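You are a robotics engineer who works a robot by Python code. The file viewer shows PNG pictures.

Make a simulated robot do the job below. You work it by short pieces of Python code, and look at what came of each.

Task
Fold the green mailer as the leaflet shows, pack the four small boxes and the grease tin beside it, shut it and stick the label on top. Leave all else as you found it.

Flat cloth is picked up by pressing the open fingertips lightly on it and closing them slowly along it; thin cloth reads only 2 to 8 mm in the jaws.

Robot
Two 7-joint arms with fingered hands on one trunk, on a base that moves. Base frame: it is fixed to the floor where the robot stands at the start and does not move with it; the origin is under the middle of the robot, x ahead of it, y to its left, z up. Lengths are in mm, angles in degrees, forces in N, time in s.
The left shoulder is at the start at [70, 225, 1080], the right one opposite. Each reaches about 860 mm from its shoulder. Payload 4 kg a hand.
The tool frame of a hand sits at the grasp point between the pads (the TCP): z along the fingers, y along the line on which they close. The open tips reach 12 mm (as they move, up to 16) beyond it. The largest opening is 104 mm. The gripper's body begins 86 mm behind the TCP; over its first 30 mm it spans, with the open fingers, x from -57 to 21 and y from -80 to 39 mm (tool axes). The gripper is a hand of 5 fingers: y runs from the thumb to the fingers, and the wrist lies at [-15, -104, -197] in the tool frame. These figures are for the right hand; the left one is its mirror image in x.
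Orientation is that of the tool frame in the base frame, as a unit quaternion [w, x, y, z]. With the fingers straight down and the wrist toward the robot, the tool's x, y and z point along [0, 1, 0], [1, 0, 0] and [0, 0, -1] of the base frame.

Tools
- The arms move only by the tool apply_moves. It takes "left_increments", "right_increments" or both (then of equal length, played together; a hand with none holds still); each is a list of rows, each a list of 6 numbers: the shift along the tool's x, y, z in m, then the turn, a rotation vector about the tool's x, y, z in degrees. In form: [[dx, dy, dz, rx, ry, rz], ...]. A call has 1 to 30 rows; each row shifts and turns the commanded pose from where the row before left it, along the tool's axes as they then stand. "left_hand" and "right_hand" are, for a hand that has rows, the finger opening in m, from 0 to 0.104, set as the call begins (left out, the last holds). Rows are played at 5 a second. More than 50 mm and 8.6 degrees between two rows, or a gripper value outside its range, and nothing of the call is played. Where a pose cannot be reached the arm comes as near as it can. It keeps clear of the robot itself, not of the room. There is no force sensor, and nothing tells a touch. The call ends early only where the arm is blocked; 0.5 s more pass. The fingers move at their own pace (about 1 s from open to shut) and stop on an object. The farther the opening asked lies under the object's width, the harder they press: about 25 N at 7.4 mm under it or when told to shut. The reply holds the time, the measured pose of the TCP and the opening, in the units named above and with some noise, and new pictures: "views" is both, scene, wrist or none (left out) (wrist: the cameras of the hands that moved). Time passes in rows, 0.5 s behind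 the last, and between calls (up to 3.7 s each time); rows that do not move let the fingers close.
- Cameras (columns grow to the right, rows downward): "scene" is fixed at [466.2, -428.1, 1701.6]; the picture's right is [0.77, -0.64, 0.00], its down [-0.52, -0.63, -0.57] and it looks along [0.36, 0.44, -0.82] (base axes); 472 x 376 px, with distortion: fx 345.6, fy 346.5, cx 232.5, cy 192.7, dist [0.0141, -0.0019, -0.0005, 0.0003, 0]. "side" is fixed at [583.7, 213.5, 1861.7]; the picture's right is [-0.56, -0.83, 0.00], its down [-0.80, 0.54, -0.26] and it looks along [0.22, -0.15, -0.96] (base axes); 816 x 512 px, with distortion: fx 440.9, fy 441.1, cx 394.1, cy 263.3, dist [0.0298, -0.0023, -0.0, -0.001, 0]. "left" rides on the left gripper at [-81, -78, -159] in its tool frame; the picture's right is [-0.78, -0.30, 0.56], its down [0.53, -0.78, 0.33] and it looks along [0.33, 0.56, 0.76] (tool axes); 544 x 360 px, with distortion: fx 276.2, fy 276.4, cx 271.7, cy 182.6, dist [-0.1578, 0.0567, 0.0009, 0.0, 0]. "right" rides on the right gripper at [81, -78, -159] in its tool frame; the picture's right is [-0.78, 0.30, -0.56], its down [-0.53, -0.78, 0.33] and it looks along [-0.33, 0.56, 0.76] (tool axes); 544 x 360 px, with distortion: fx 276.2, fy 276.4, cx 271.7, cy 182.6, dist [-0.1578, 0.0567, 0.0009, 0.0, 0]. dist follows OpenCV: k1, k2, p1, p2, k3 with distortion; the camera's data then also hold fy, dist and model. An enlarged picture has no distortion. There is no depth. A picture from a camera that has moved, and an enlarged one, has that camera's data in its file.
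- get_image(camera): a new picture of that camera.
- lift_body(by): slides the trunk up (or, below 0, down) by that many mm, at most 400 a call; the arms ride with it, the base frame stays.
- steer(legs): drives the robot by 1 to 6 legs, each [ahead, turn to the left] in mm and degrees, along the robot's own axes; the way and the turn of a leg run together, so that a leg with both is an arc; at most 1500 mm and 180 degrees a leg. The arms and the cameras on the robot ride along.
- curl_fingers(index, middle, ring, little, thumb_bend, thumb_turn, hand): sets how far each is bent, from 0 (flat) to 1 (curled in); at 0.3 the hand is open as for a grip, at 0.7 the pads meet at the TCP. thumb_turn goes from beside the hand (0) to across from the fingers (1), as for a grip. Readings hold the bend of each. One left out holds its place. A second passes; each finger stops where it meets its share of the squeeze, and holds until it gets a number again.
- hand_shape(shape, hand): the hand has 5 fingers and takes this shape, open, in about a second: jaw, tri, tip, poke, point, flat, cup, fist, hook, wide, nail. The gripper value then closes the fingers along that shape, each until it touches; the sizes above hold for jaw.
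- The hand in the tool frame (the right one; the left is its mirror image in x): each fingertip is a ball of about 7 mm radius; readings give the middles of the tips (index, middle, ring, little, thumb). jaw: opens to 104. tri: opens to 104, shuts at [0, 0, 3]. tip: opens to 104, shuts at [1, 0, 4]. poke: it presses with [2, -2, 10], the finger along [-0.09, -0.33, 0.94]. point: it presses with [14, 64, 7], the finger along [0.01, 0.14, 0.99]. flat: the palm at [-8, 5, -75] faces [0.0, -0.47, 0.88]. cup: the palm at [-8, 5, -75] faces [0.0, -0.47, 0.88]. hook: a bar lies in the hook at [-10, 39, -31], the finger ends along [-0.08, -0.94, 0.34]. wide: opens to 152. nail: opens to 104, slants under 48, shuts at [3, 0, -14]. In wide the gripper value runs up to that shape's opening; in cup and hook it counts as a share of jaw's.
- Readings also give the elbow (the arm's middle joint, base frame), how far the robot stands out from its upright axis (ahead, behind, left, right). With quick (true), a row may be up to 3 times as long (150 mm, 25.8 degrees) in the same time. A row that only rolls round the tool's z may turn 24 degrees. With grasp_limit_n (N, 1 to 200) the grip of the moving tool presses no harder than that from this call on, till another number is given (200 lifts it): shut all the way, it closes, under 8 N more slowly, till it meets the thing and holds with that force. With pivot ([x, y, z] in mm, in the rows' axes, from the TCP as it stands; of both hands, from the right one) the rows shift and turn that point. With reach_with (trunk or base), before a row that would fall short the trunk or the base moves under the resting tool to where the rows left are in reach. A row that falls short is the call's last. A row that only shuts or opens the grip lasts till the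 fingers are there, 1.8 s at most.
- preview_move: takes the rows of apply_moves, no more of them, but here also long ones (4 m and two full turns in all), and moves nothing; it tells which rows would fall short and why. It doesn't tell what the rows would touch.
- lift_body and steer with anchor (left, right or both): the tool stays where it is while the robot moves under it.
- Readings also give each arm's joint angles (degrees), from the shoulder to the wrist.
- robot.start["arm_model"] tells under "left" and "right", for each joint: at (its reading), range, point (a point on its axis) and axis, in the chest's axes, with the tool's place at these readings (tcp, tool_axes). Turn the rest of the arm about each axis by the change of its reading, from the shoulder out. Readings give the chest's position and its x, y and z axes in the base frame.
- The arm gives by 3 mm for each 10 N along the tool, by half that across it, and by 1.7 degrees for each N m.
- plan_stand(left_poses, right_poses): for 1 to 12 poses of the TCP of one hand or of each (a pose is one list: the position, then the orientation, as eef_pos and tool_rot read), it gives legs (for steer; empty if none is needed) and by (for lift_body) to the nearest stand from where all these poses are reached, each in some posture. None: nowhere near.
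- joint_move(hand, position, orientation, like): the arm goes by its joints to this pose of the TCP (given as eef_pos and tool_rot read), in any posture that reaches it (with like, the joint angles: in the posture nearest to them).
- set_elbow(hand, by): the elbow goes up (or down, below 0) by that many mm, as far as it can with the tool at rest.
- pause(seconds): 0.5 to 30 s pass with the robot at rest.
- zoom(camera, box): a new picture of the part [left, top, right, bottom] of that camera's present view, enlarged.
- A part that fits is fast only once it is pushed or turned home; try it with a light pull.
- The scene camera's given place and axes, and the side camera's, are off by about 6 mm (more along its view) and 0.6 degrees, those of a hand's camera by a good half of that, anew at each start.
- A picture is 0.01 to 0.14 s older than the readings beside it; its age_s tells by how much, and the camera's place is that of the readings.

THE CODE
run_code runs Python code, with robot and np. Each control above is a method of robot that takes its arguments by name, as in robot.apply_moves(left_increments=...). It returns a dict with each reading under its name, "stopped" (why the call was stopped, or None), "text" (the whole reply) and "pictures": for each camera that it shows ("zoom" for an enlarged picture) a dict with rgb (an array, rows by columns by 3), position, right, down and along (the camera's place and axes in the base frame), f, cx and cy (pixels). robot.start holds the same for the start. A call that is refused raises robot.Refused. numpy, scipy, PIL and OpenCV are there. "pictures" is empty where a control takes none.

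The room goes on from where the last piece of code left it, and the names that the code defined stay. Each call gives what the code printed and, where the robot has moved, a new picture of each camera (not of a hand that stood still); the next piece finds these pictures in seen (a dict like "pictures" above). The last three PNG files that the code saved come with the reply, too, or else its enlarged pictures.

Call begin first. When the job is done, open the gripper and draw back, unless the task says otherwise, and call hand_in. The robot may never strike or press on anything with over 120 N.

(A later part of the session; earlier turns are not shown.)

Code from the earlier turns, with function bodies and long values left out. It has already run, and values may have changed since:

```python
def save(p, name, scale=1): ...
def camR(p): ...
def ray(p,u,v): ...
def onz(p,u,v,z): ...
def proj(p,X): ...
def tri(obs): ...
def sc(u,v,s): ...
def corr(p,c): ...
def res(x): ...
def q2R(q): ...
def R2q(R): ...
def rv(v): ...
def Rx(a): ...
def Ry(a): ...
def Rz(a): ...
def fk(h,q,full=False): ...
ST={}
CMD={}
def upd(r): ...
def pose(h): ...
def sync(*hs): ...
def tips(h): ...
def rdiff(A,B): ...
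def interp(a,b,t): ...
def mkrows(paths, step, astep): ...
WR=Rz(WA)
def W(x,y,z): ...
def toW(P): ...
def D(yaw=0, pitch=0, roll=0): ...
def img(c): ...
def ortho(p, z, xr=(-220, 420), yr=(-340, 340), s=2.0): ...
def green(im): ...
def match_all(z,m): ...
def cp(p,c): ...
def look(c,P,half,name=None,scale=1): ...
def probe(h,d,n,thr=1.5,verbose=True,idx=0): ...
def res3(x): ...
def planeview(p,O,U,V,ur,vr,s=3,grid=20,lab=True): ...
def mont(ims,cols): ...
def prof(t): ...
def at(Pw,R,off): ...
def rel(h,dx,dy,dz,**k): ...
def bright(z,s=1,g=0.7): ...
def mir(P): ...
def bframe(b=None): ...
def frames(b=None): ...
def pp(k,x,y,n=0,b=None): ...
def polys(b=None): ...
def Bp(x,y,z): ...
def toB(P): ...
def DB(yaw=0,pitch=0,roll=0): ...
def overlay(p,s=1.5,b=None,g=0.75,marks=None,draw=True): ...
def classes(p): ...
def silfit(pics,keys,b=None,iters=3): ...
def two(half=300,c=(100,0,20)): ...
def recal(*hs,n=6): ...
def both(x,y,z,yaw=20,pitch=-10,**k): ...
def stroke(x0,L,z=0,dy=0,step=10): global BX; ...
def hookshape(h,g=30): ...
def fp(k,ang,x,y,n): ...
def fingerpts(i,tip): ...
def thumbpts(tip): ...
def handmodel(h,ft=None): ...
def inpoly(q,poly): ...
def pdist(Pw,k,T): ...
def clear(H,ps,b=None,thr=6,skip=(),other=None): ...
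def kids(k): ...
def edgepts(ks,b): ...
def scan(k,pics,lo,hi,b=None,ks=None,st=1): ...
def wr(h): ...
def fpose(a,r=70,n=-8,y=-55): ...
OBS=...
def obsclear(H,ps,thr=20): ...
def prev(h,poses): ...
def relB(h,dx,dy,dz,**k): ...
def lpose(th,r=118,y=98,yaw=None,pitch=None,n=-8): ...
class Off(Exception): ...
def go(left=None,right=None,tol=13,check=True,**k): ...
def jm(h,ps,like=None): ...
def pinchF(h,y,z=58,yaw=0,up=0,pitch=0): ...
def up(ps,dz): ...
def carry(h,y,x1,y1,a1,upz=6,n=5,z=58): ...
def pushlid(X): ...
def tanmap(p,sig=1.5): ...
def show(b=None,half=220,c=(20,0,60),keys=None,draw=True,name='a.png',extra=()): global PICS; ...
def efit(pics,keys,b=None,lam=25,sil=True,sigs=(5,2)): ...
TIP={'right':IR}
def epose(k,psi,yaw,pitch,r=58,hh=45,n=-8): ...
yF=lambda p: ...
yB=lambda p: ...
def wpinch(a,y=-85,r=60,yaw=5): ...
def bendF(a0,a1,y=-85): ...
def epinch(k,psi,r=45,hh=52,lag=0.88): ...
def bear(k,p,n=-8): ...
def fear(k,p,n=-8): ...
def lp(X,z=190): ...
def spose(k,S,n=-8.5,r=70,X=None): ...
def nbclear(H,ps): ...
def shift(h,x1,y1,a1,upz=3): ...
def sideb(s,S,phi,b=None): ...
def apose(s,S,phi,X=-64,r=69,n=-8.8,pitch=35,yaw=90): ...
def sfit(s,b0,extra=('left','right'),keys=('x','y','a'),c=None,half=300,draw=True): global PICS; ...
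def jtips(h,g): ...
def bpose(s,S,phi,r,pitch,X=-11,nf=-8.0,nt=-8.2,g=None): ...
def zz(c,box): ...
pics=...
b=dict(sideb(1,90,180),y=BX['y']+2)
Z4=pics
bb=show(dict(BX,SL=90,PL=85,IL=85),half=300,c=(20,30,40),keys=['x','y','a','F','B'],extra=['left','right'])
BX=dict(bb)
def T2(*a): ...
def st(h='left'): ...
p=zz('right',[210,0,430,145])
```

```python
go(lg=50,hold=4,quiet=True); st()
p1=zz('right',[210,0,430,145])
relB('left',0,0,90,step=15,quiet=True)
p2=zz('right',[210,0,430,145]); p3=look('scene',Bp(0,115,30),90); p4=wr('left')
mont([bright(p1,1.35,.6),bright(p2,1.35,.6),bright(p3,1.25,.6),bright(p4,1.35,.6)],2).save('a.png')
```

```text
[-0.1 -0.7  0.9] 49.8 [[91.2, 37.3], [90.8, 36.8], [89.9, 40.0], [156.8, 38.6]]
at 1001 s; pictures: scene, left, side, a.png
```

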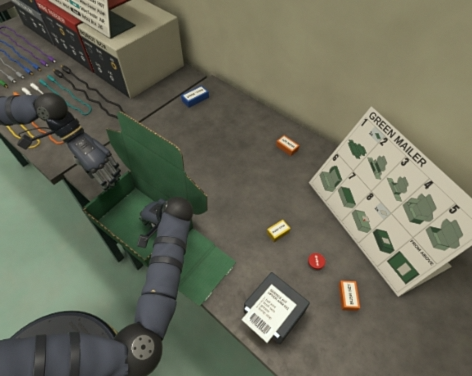

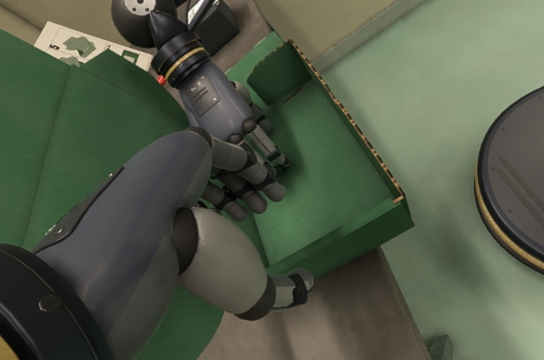

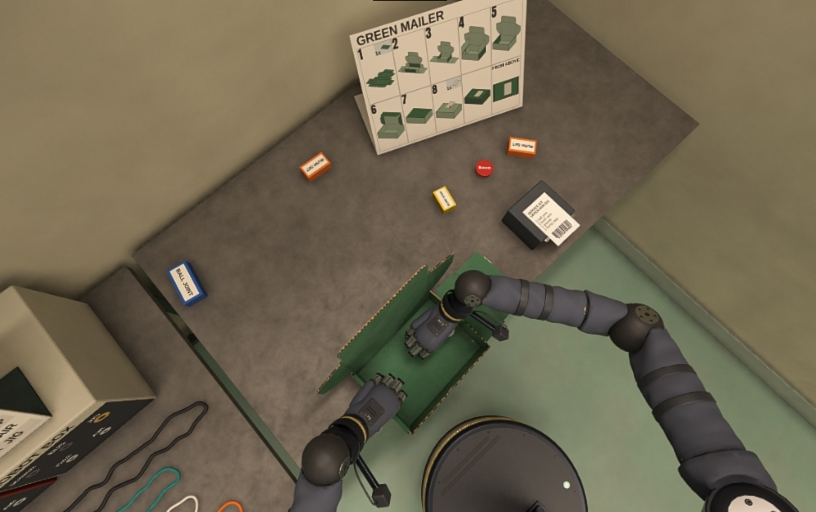

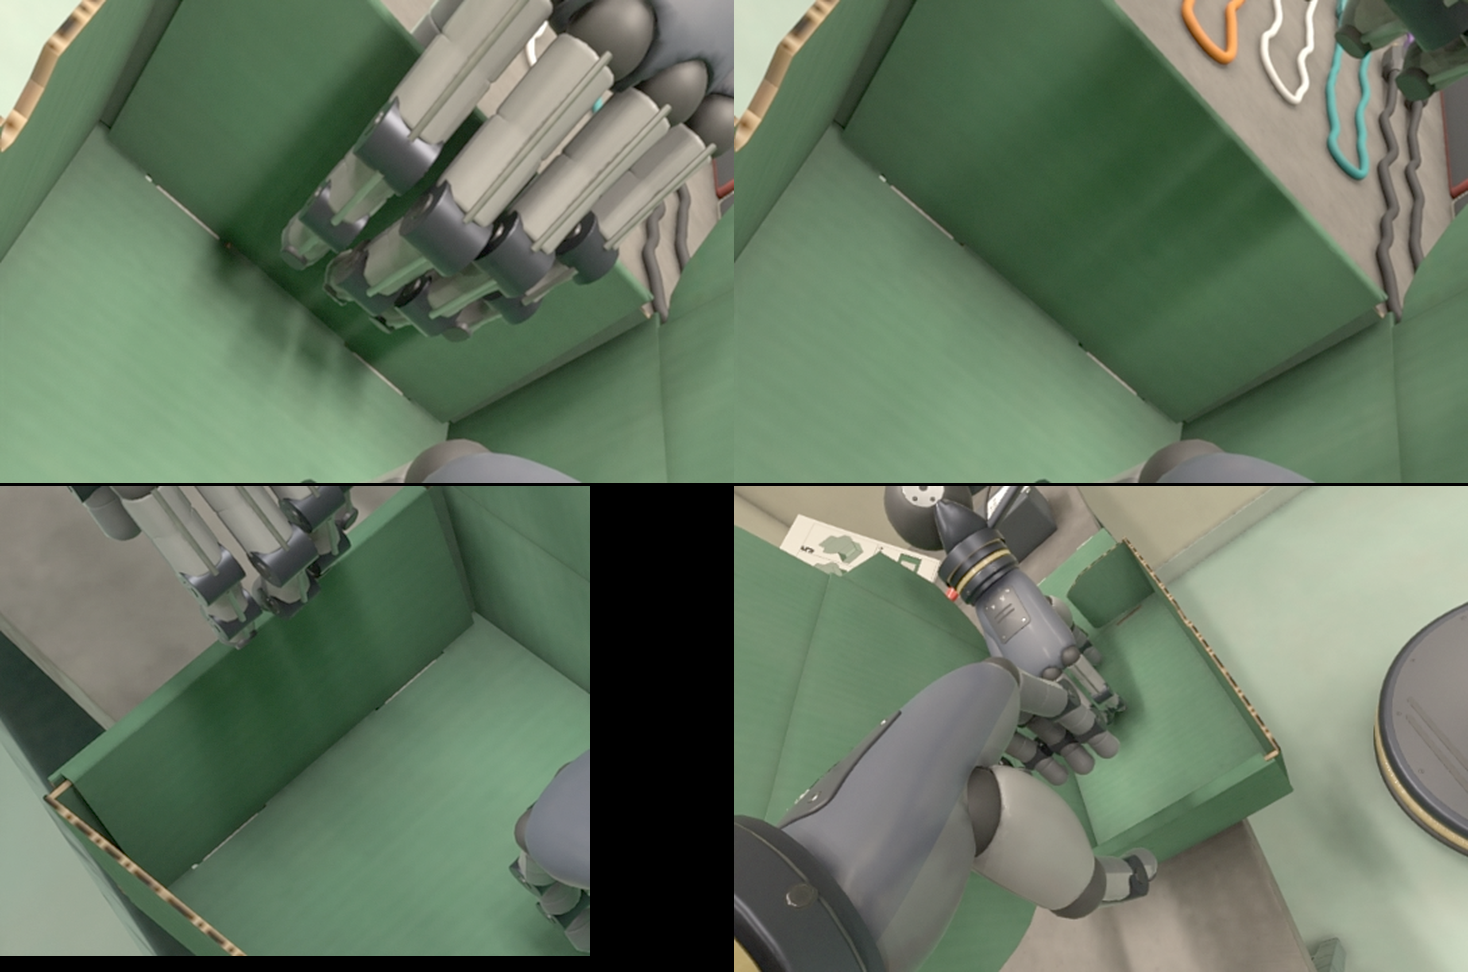

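```python
rel('right',0,0,30,quiet=True); go(right=up(CMD['right'],110),quiet=True)
print(OBS)
BX.update(SL=90,PL=90,IL=90,eFL=90,eBL=90)
b=show(BX,half=330,c=(20,0,40),keys=['x','y','a','F','B','lid','eFR','eBR']); BX=b
ftR=[[5.2,-10.7,-47.0],[-9.1,-4.6,-46.8],[-25.1,-7.1,-55.0],[-36.3,-8.1,-62.1],[1.9,-22.8,-15.4]]
HRh=handmodel('right',ftR); TIP['right']=np.array(ftR[4]); B0=dict(BX)
for y in [40,70,100,120]:
    BX=dict(B0,x=-127,y=y,a=-3.3)
    print(y,[obsclear(HRh,ps) for ps in [apose(-1,0,0,r=96,n=-12)[0],apose(-1,0,0,r=66)[0],apose(-1,20,19,r=64,pitch=48)[0]]])
BX=B0
```

```text
{'yellow': ((92, 168), (-428, -368), 40), 'disp': ((-155, 0), (-620, -465), 80), 'tin': ((92, 148), (-560, -505), 40), 'bush2': ((58, 142), (-695, -610), 40), 'robotbox': ((218, 600), (425, 900), 260), 'ball': ((335, 450), (188, 255), 40), 'bush1': ((395, 452), (-250, -175), 40), 'cords': ((-150, 170), (350, 900), 10)}
{'x': -127.3, 'y': -71.5, 'a': 3.7, 'F': 87.8, 'B': 87.2, 'lid': -1.7, 'eFR': 83.6, 'eBR': 70.3}
40 ['wrist/disp:12', '', '']
70 ['', '', '']
100 ['', '', '']
120 ['', '', '']
at 1003 s; pictures: scene, right, side, a.png
```

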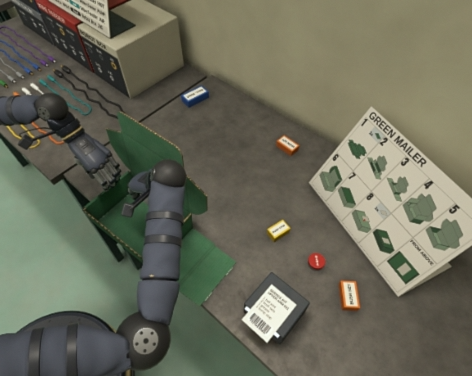

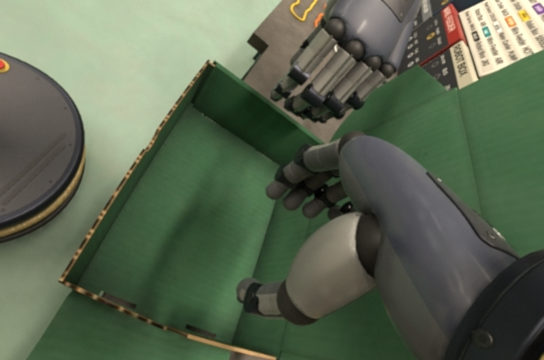

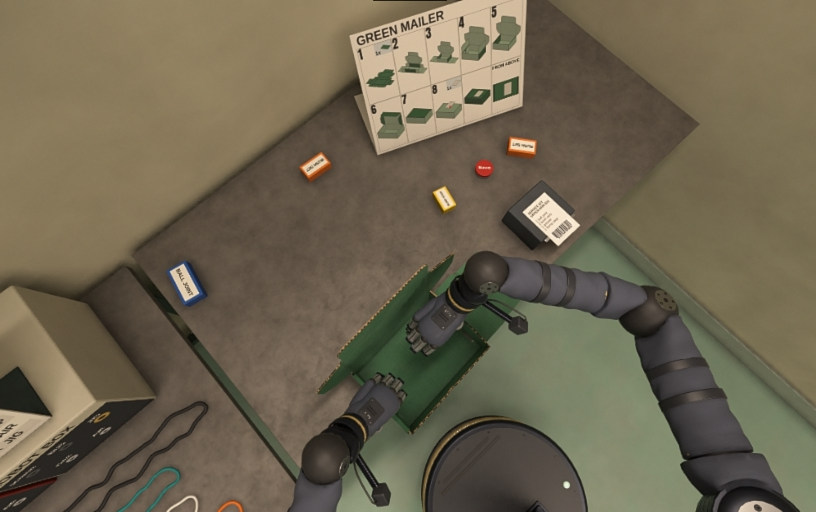

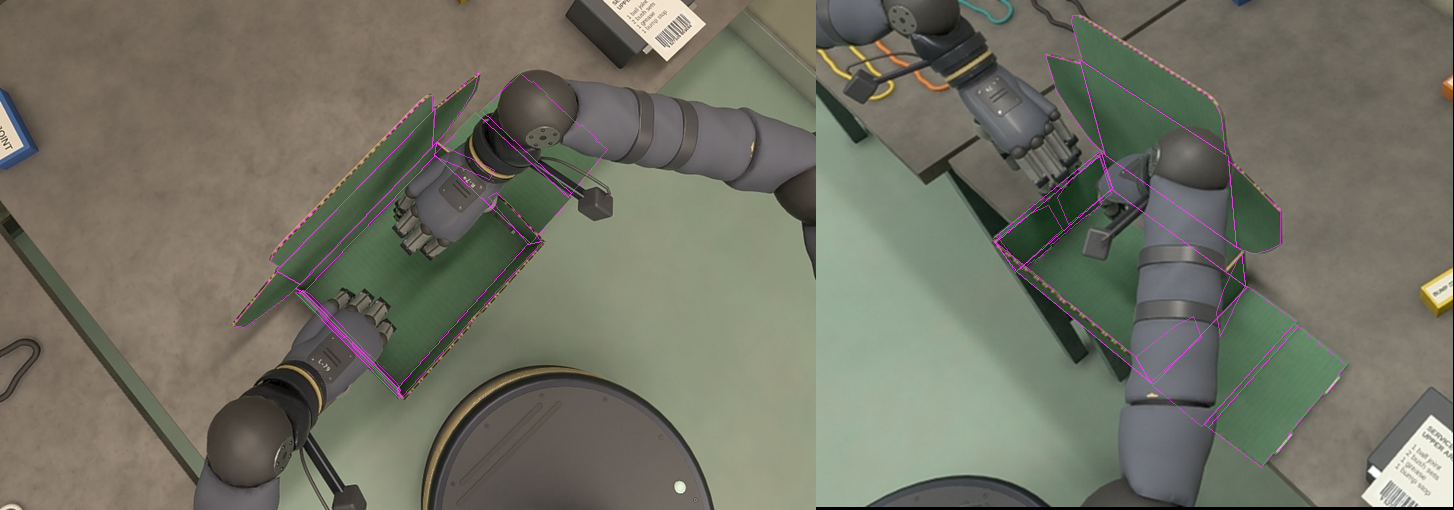

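```python
BX.update(eFR=87,eBR=87.5)
go(right=(W(-230,-230,1000),D(80,20)))
pl=(Bp(0,123.3,50),DB(-90))
go(left=up(pl,70),lg=40,quiet=True); go(left=pl,step=12,quiet=True); go(lg=0,lim=15,hold=5,quiet=True); st()
shift('left',-126,95,-3.5,upz=2)
b=show(BX,half=330,c=(20,-40,40),keys=['x','y','a','F','B','lid','eFR','eBR'],extra=['left','right']); BX=b
print(toW(pp('IR',-78,-294)))
```

```text
right pos [ 508.3  -31.2 1001.1] err [ 0.2 -1.1  1.1] rot [ 0.1 -0.1  0.1] q [44, 74, -40, 113, 126, -62, -56] gap 58.2
[-0.3  0.1  1.9] 3.9 [[116.1, 48.0], [116.6, 47.8], [115.6, 52.8], [135.1, 48.8]]
{'x': -117.7, 'y': 96.5, 'a': 1.5, 'F': 87.2, 'B': 86.2, 'lid': -0.4, 'eFR': 84.5, 'eBR': 84.4}
[-188.  -199.4  803. ]
at 1016 s; pictures: scene, right, left, side, a.png
```

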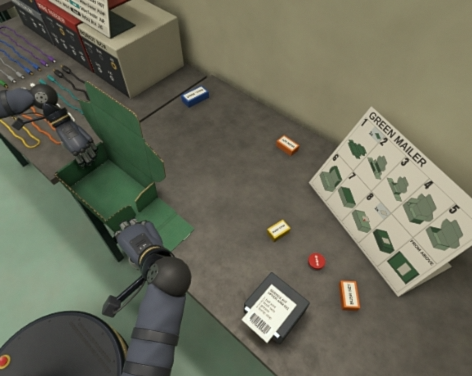

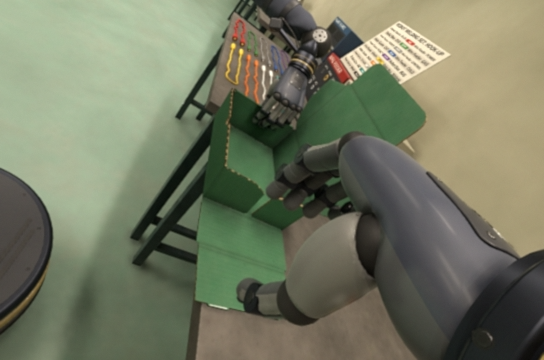

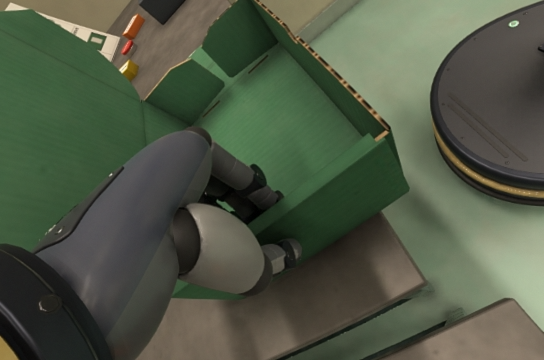

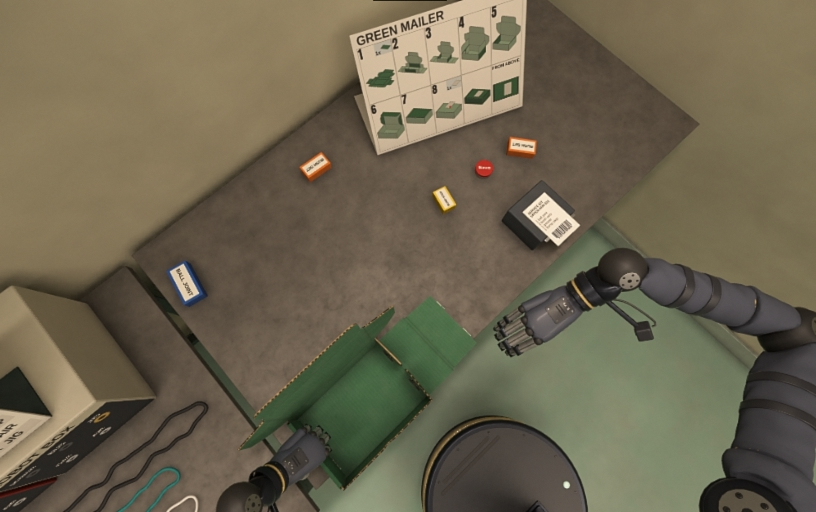

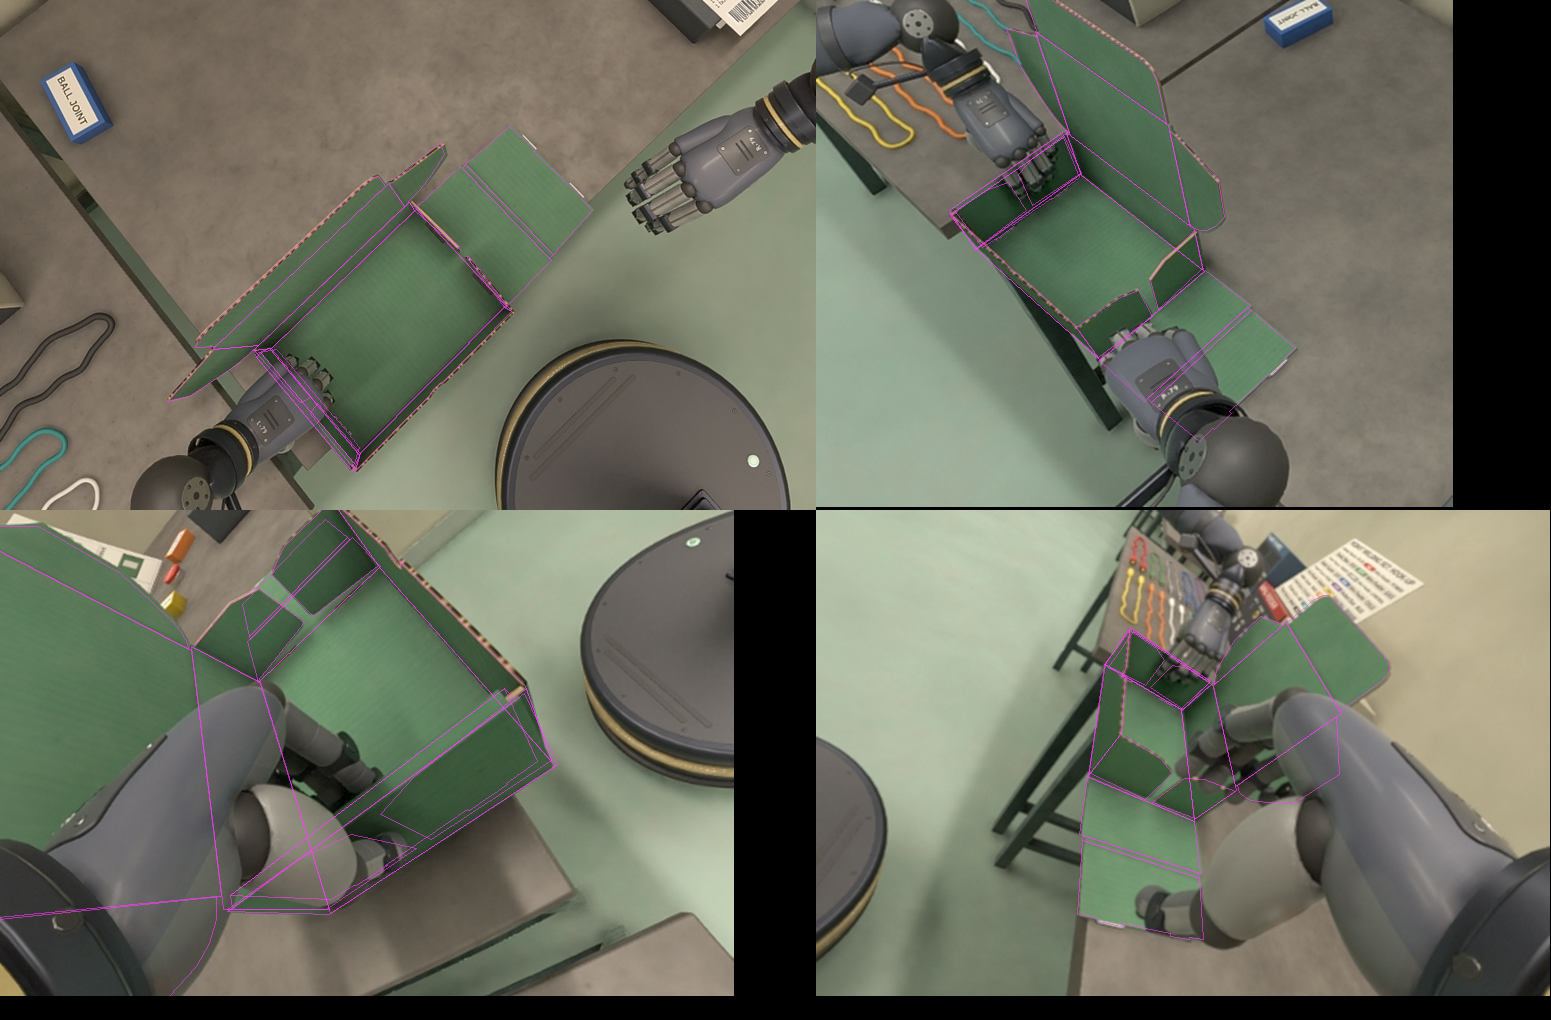

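```python
p,R=CMD['left']
go(left=(p+[0,0,2],R),quiet=True); go(left=(p+[0,0,2],Rz(-6)@R),astep=1.5,quiet=True); rel('left',0,0,-2,quiet=True)
b=show(dict(BX,x=-127,a=-3),half=330,c=(20,-40,40),keys=['x','y','a','F','B','lid','eFR','eBR'],extra=['left','right']); BX=b
print(toW(pp('IR',-78,-294)))
```

```text
{'x': -117.2, 'y': 95.9, 'a': 0.3, 'F': 86.7, 'B': 86.6, 'lid': -0.9, 'eFR': 85.5, 'eBR': 85.4}
[-193.7 -198.5  803. ]
at 1018 s; pictures: scene, left, side, a.png
```

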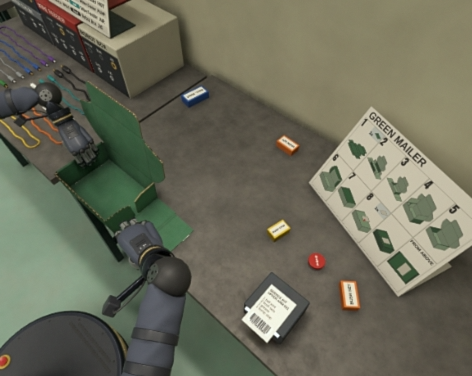

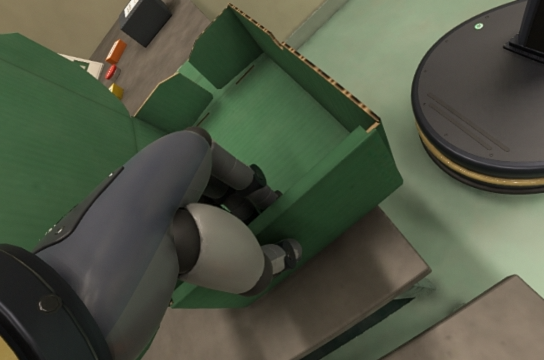

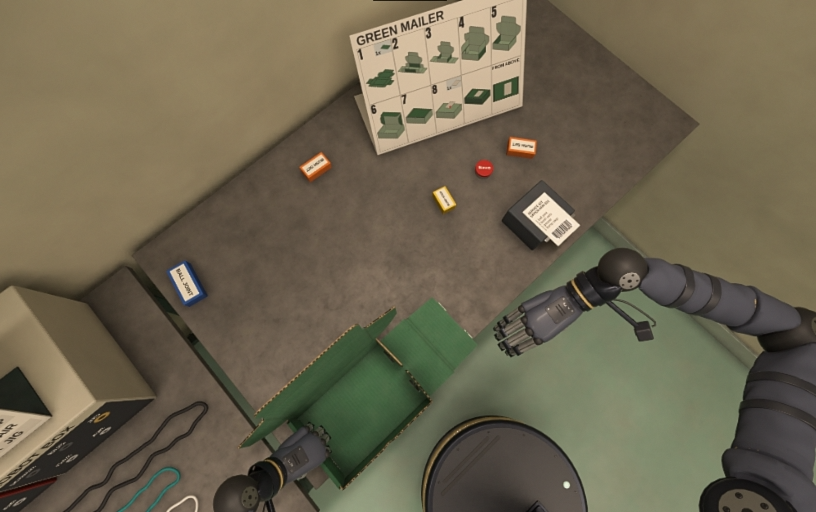

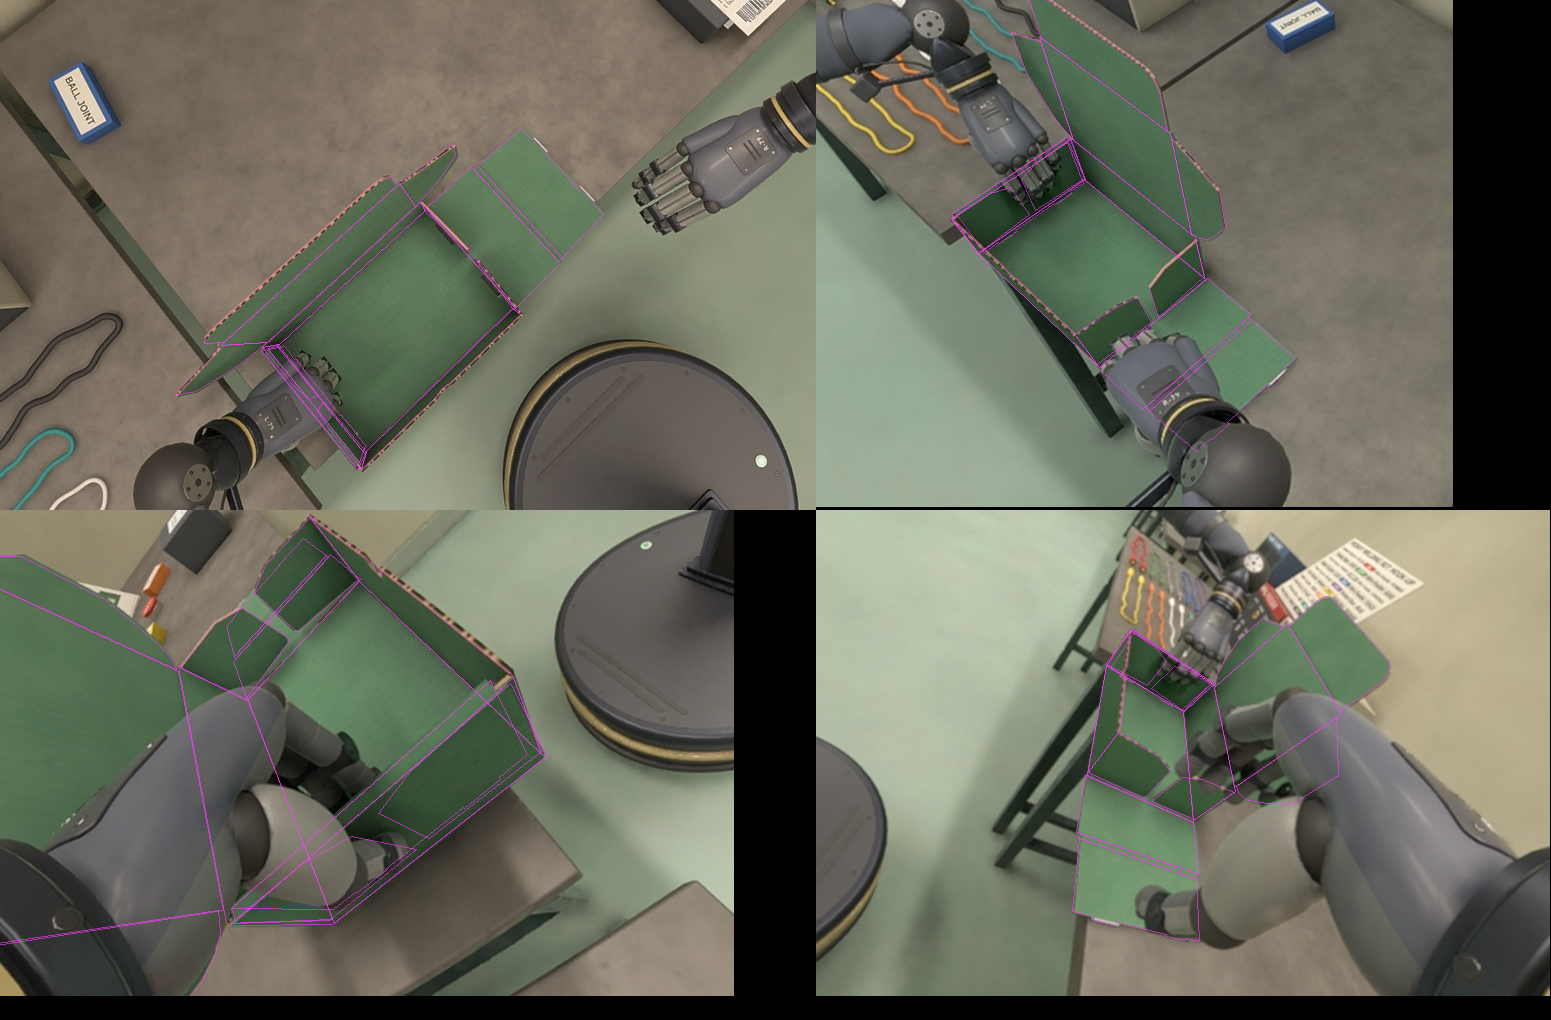

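```python
p,R=CMD['left']; go(left=(p,DB(-92)),astep=2,quiet=True)
pr=pinchF('right',-55,z=42)
go(right=[up(pr,150),up(pr,70)],rg=45,lim=200,quiet=True); go(right=pr,step=12,quiet=True); go(rg=0,lim=12,hold=5,quiet=True)
go(right=(CMD['right'][0]+WR@np.array([-17,0,1.]),CMD['right'][1]),left=(CMD['left'][0]+WR@np.array([-3,0,1.]),CMD['left'][1]),step=4)
b=show(dict(BX,x=-127,a=-3),half=330,c=(20,-40,40),keys=['x','y','a','F','B','lid','eFR','eBR'],extra=['left','right']); BX=b
print(toW(pp('IR',-78,-294)))
```

```text
left pos [548.6 426.5 854.2] err [-1.4 -2.5  0.2] rot [-0.1 -0.1  0.3] q [59, 49, -64, 82, 104, -74, -68] gap 4.1
right pos [478.7 240.1 848.4] err [1.1 1.3 2.4] rot [-0.2  0.1  0.1] q [69, 12, -95, 112, 31, -95, 98] gap 0.0
{'x': -131.1, 'y': 93.7, 'a': -2.9, 'F': 87.2, 'B': 85.5, 'lid': 0.3, 'eFR': 84.9, 'eBR': 84.8}
[-223.9 -196.   803. ]
at 1029 s; pictures: scene, right, left, side, a.png
```

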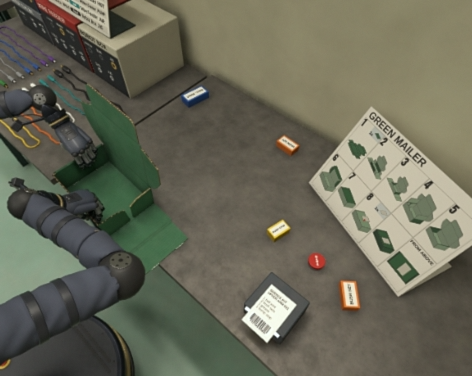

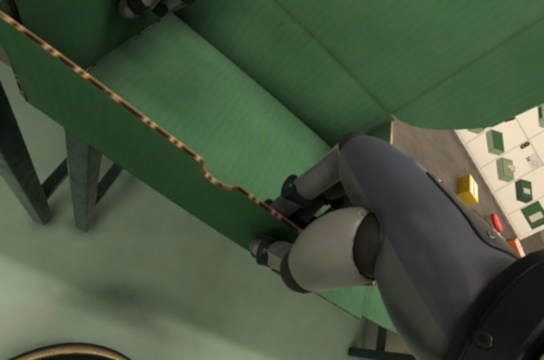

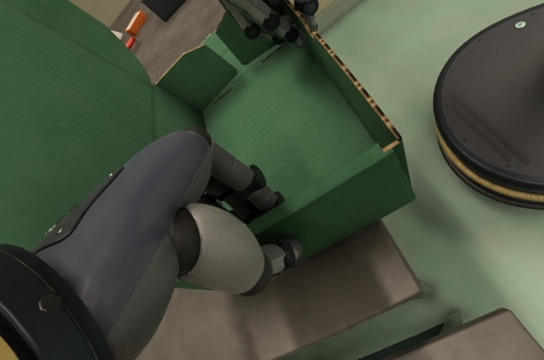

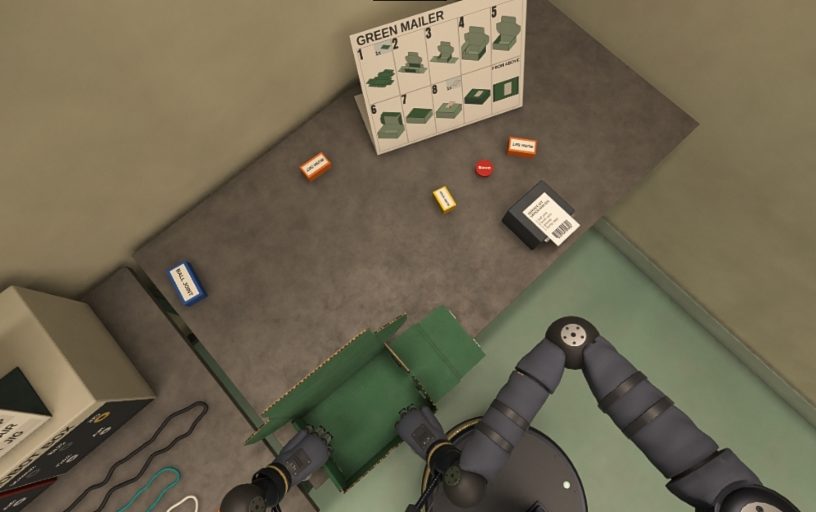

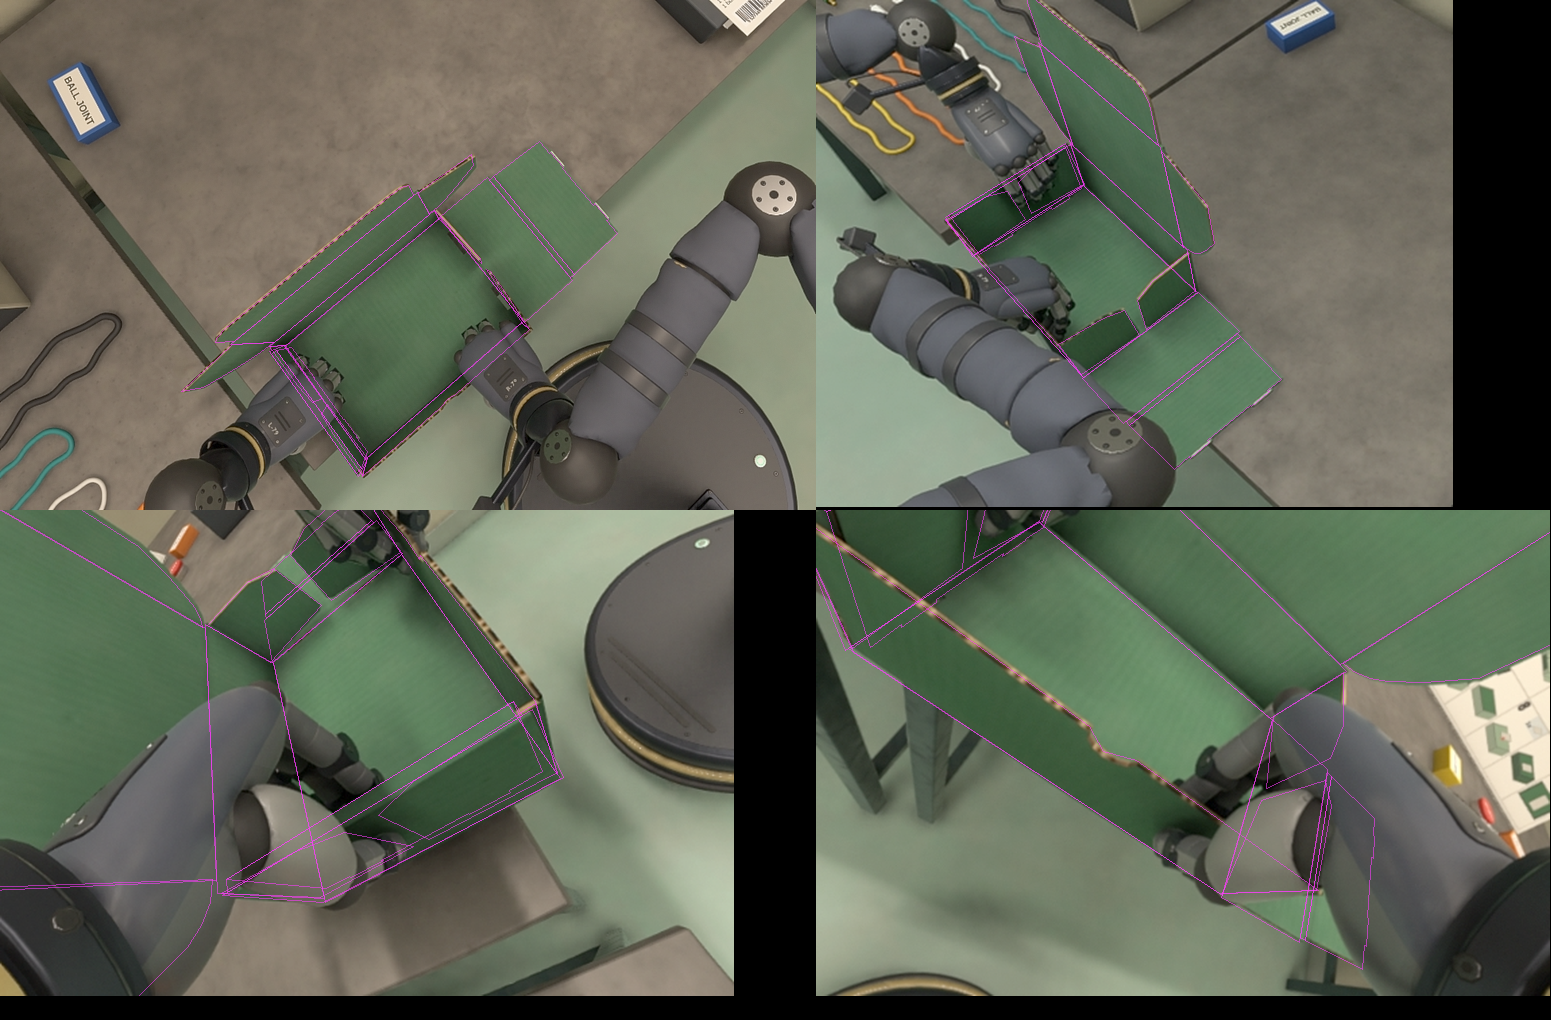

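```python
go(lg=45,rg=45,lim=200,hold=4,quiet=True)
go(left=up(CMD['left'],75),right=up(CMD['right'],110),quiet=True)
b=show(BX,half=330,c=(20,-40,40),keys=['x','y','a','F','B','lid']); BX=b
holdL=(Bp(10,52,4),DB(-88))
print(clear(handmodel('left',jtips('left',66)),holdL,BX,thr=15,skip=('base',)))
go(left=up(holdL,122),lg=66,quiet=True); go(left=up(holdL,25),quiet=True); go(left=holdL,step=6)
p0=apose(-1,0,0,r=96,n=-12)[0]
go(right=up(p0,190))
TIP['right']=hookshape('right'); print(TIP['right'],ST['right_fingertips'])
HR=handmodel('right'); HL=handmodel('left')
p0=apose(-1,0,0,r=96,n=-12)[0]
ARC=[(0,0,66,35),(5,4,65,38),(10,8,64,42),(20,15,64,48),(30,22,65,54),(40,28,65,56),(50,30,64,56),(60,31,63,54),(75,32,63,50),(85,32,63,44),(90,38,63,38),(90,50,63,32),(90,65,63,22),(90,80,63,12),(90,90,63,5),(90,101,63,-2)]
for S,ph,r,pt in ARC:
    ps,bb=apose(-1,S,ph,r=r,pitch=pt); print(S,ph,clear(HR,ps,bb,thr=6,other=(HL,CMD['left'])),obsclear(HR,ps,40))
print(obsclear(HR,p0,60))
print(prev('right',[up(p0,40),p0]+[apose(-1,S,ph,r=r,pitch=pt)[0] for S,ph,r,pt in ARC]))
go(right=up(p0,40))
b=sfit(-1,BX)
```

```text
{'x': -128.8, 'y': 95.4, 'a': -3.7, 'F': 86.1, 'B': 87.9, 'lid': -2.1}
idx3/table:-6 mid3/table:-6 th3/table:-5 ring3/table:-2 mid2/table:6 idx2/table:9
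left pos [567.4 359.7 814.4] err [1.  0.5 7.4] rot [-0.4  0.2 -0.3] q [58, 40, -67, 79, 99, -67, -64] gap 66.9
right pos [521.8  18.8 984. ] err [-0.2  0.4  2.5] rot [-0.  -0.4 -0.1] q [64, 70, -74, 104, 152, -53, -84] gap 45.5
[  1.4 -23.7 -15. ] [[5.1, -10.3, -48.1], [-8.7, -3.4, -47.6], [-25.1, -6.9, -54.3], [-36.0, -7.9, -61.9], [1.4, -23.7, -15.0]]
0 0 th3/IR:0 th2/IR:5 
5 4 th3/IR:0 
10 8 th3/IR:0 
20 15 th3/IR:0 
30 22 th3/IR:0 idx2/IR:5 idx3/IR:5 ring2/IR:6 ring3/IR:6 
40 28 th3/IR:0 mid2/IR:5 mid3/IR:5 idx2/IR:6 idx3/IR:6 
50 30 th3/IR:0 mid2/IR:6 mid3/IR:6 
60 31 th3/IR:0 
75 32 th3/IR:0 
85 32 th3/IR:0 
90 38 th3/IR:0 
90 50 th3/IR:0 th2/IR:6 
90 65 th3/IR:0 th2/IR:4 
90 80 th3/IR:0 th2/IR:2 
90 90 th3/IR:0 th2/IR:1 
90 101 th2/IR:-0 th3/IR:-0 
wrist/disp:56
every row is in reach
right fingertips at the last pose, as now bent (base frame): [[497.0, 257.0, 920.0], [510.0, 265.0, 918.0], [526.0, 264.0, 926.0], [537.0, 264.0, 933.0], [501.0, 244.0, 887.0]]
right pos [522.7  21.1 833.2] err [1.2 2.2 0.9] rot [ 0.1 -0.5 -0.1] q [42, 60, -67, 90, 148, -54, -101] gap 21.3
{'x': -129.6, 'y': 95.4, 'a': -3.7, 'SR': 0.0, 'IR': -3.2}
{'x': -129.6, 'y': 95.4, 'a': -3.7, 'SR': 0.0, 'IR': -1.1}
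S 0.0 phi -2.7
at 1049 s; pictures: scene, right, left, side, a.png
```

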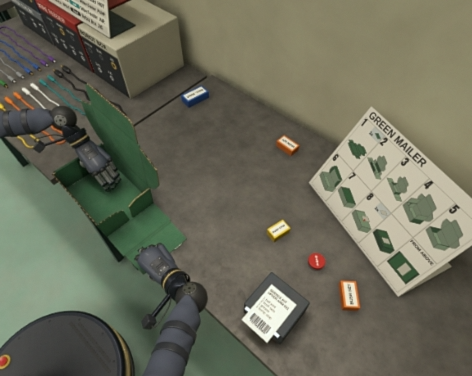

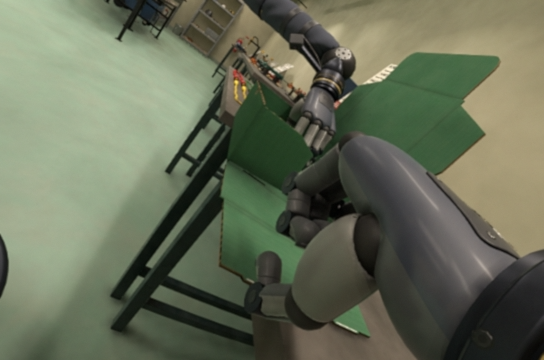

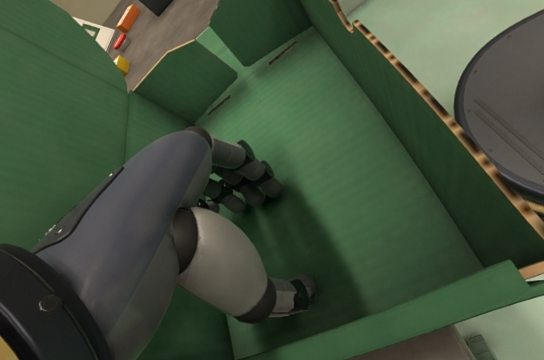

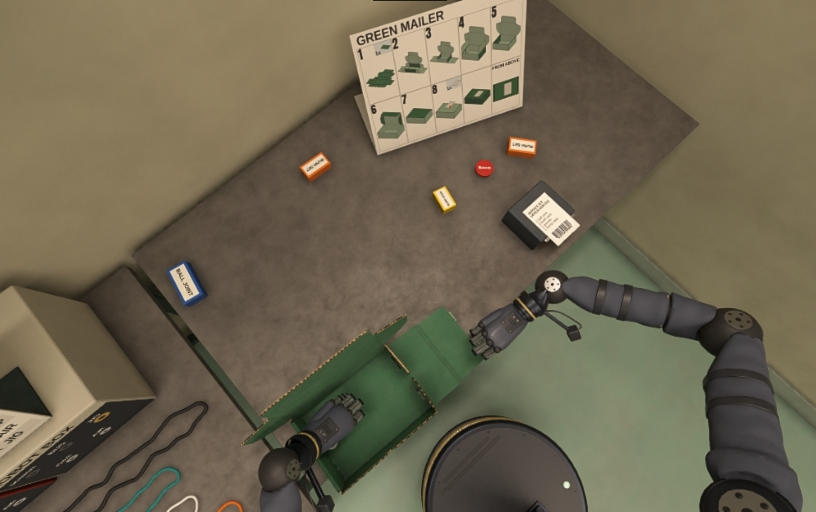

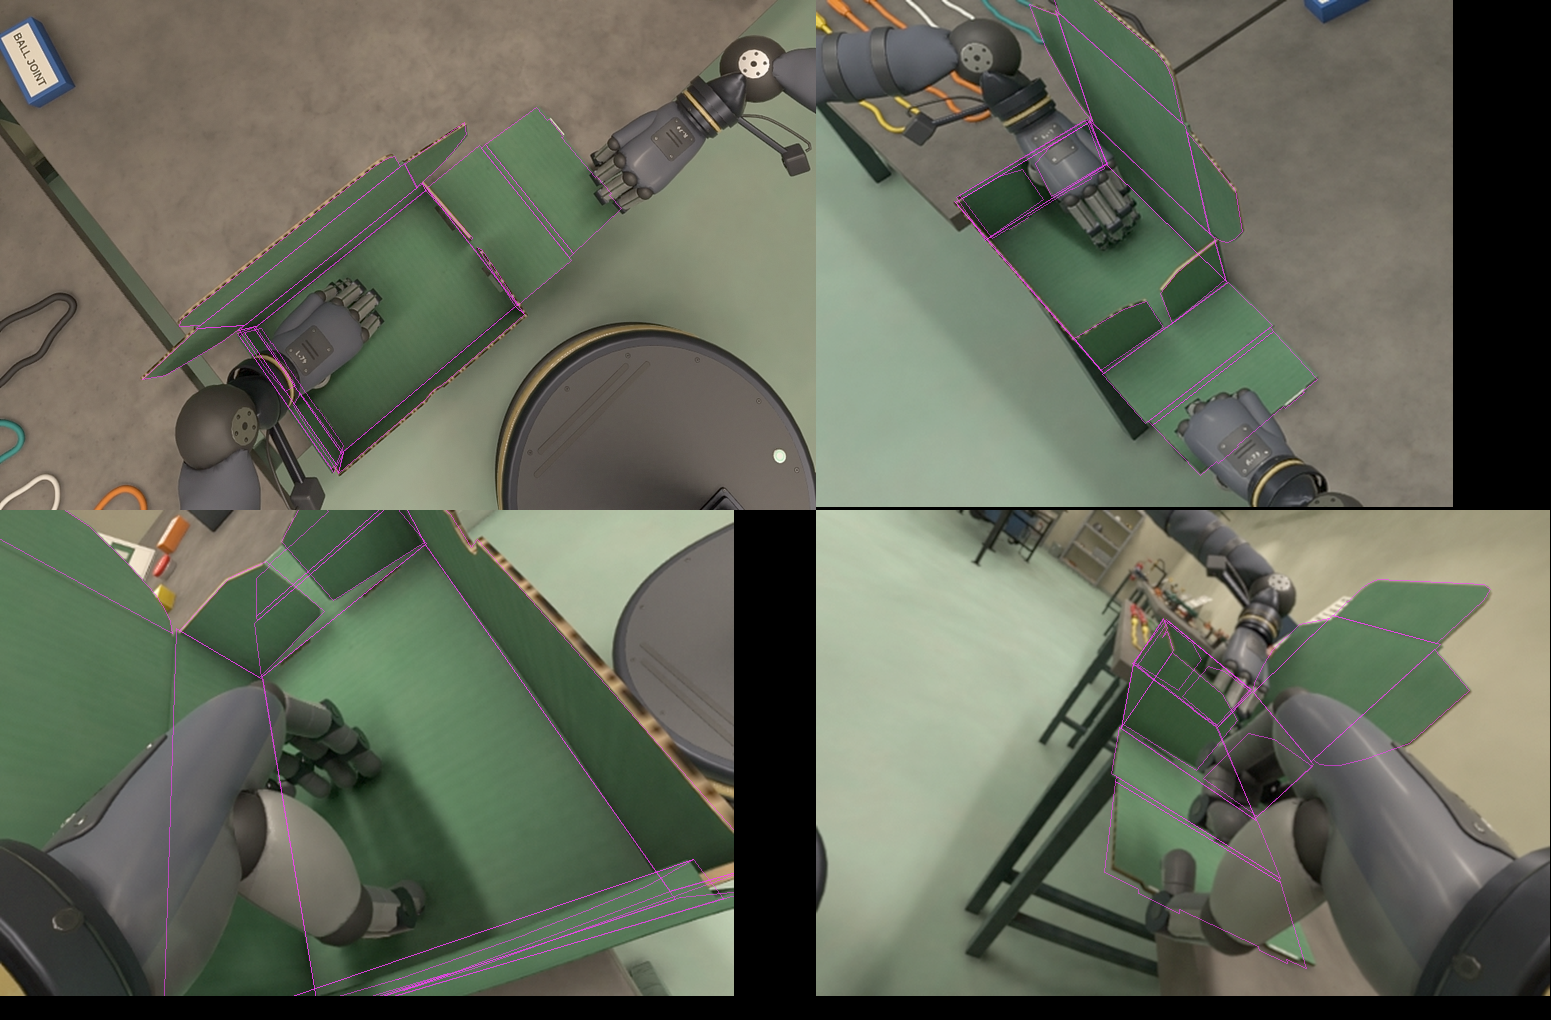

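```python
BX.update(x=b['x'],y=b['y'],a=b['a'])
p0=apose(-1,0,0,r=96,n=-12)[0]
go(right=p0,step=10,quiet=True); go(right=apose(-1,0,0,r=67,n=-12)[0],step=6)
go(right=[apose(-1,S,ph,r=r,pitch=pt)[0] for S,ph,r,pt in ARC[:8]],step=8,astep=4)
b=sfit(-1,sideb(-1,60,31))
```

```text
right pos [517.1  47.7 795. ] err [-1.2  0.   2.7] rot [ 0.1 -0.4 -0.1] q [37, 54, -65, 87, 143, -52, -102] gap 21.3
right pos [509.3 150.3 955. ] err [-0.5 -0.5  1. ] rot [-0.4 -0.1  0. ] q [30, 43, -41, 101, 137, -50, -83] gap 21.4
{'x': -129.3, 'y': 95.3, 'a': -3.8, 'SR': 60.0, 'IR': 16.8}
{'x': -129.3, 'y': 95.6, 'a': -3.7, 'SR': 60.0, 'IR': 16.1}
S 60.0 phi 32.2
at 1058 s; pictures: scene, right, side, a.png
```

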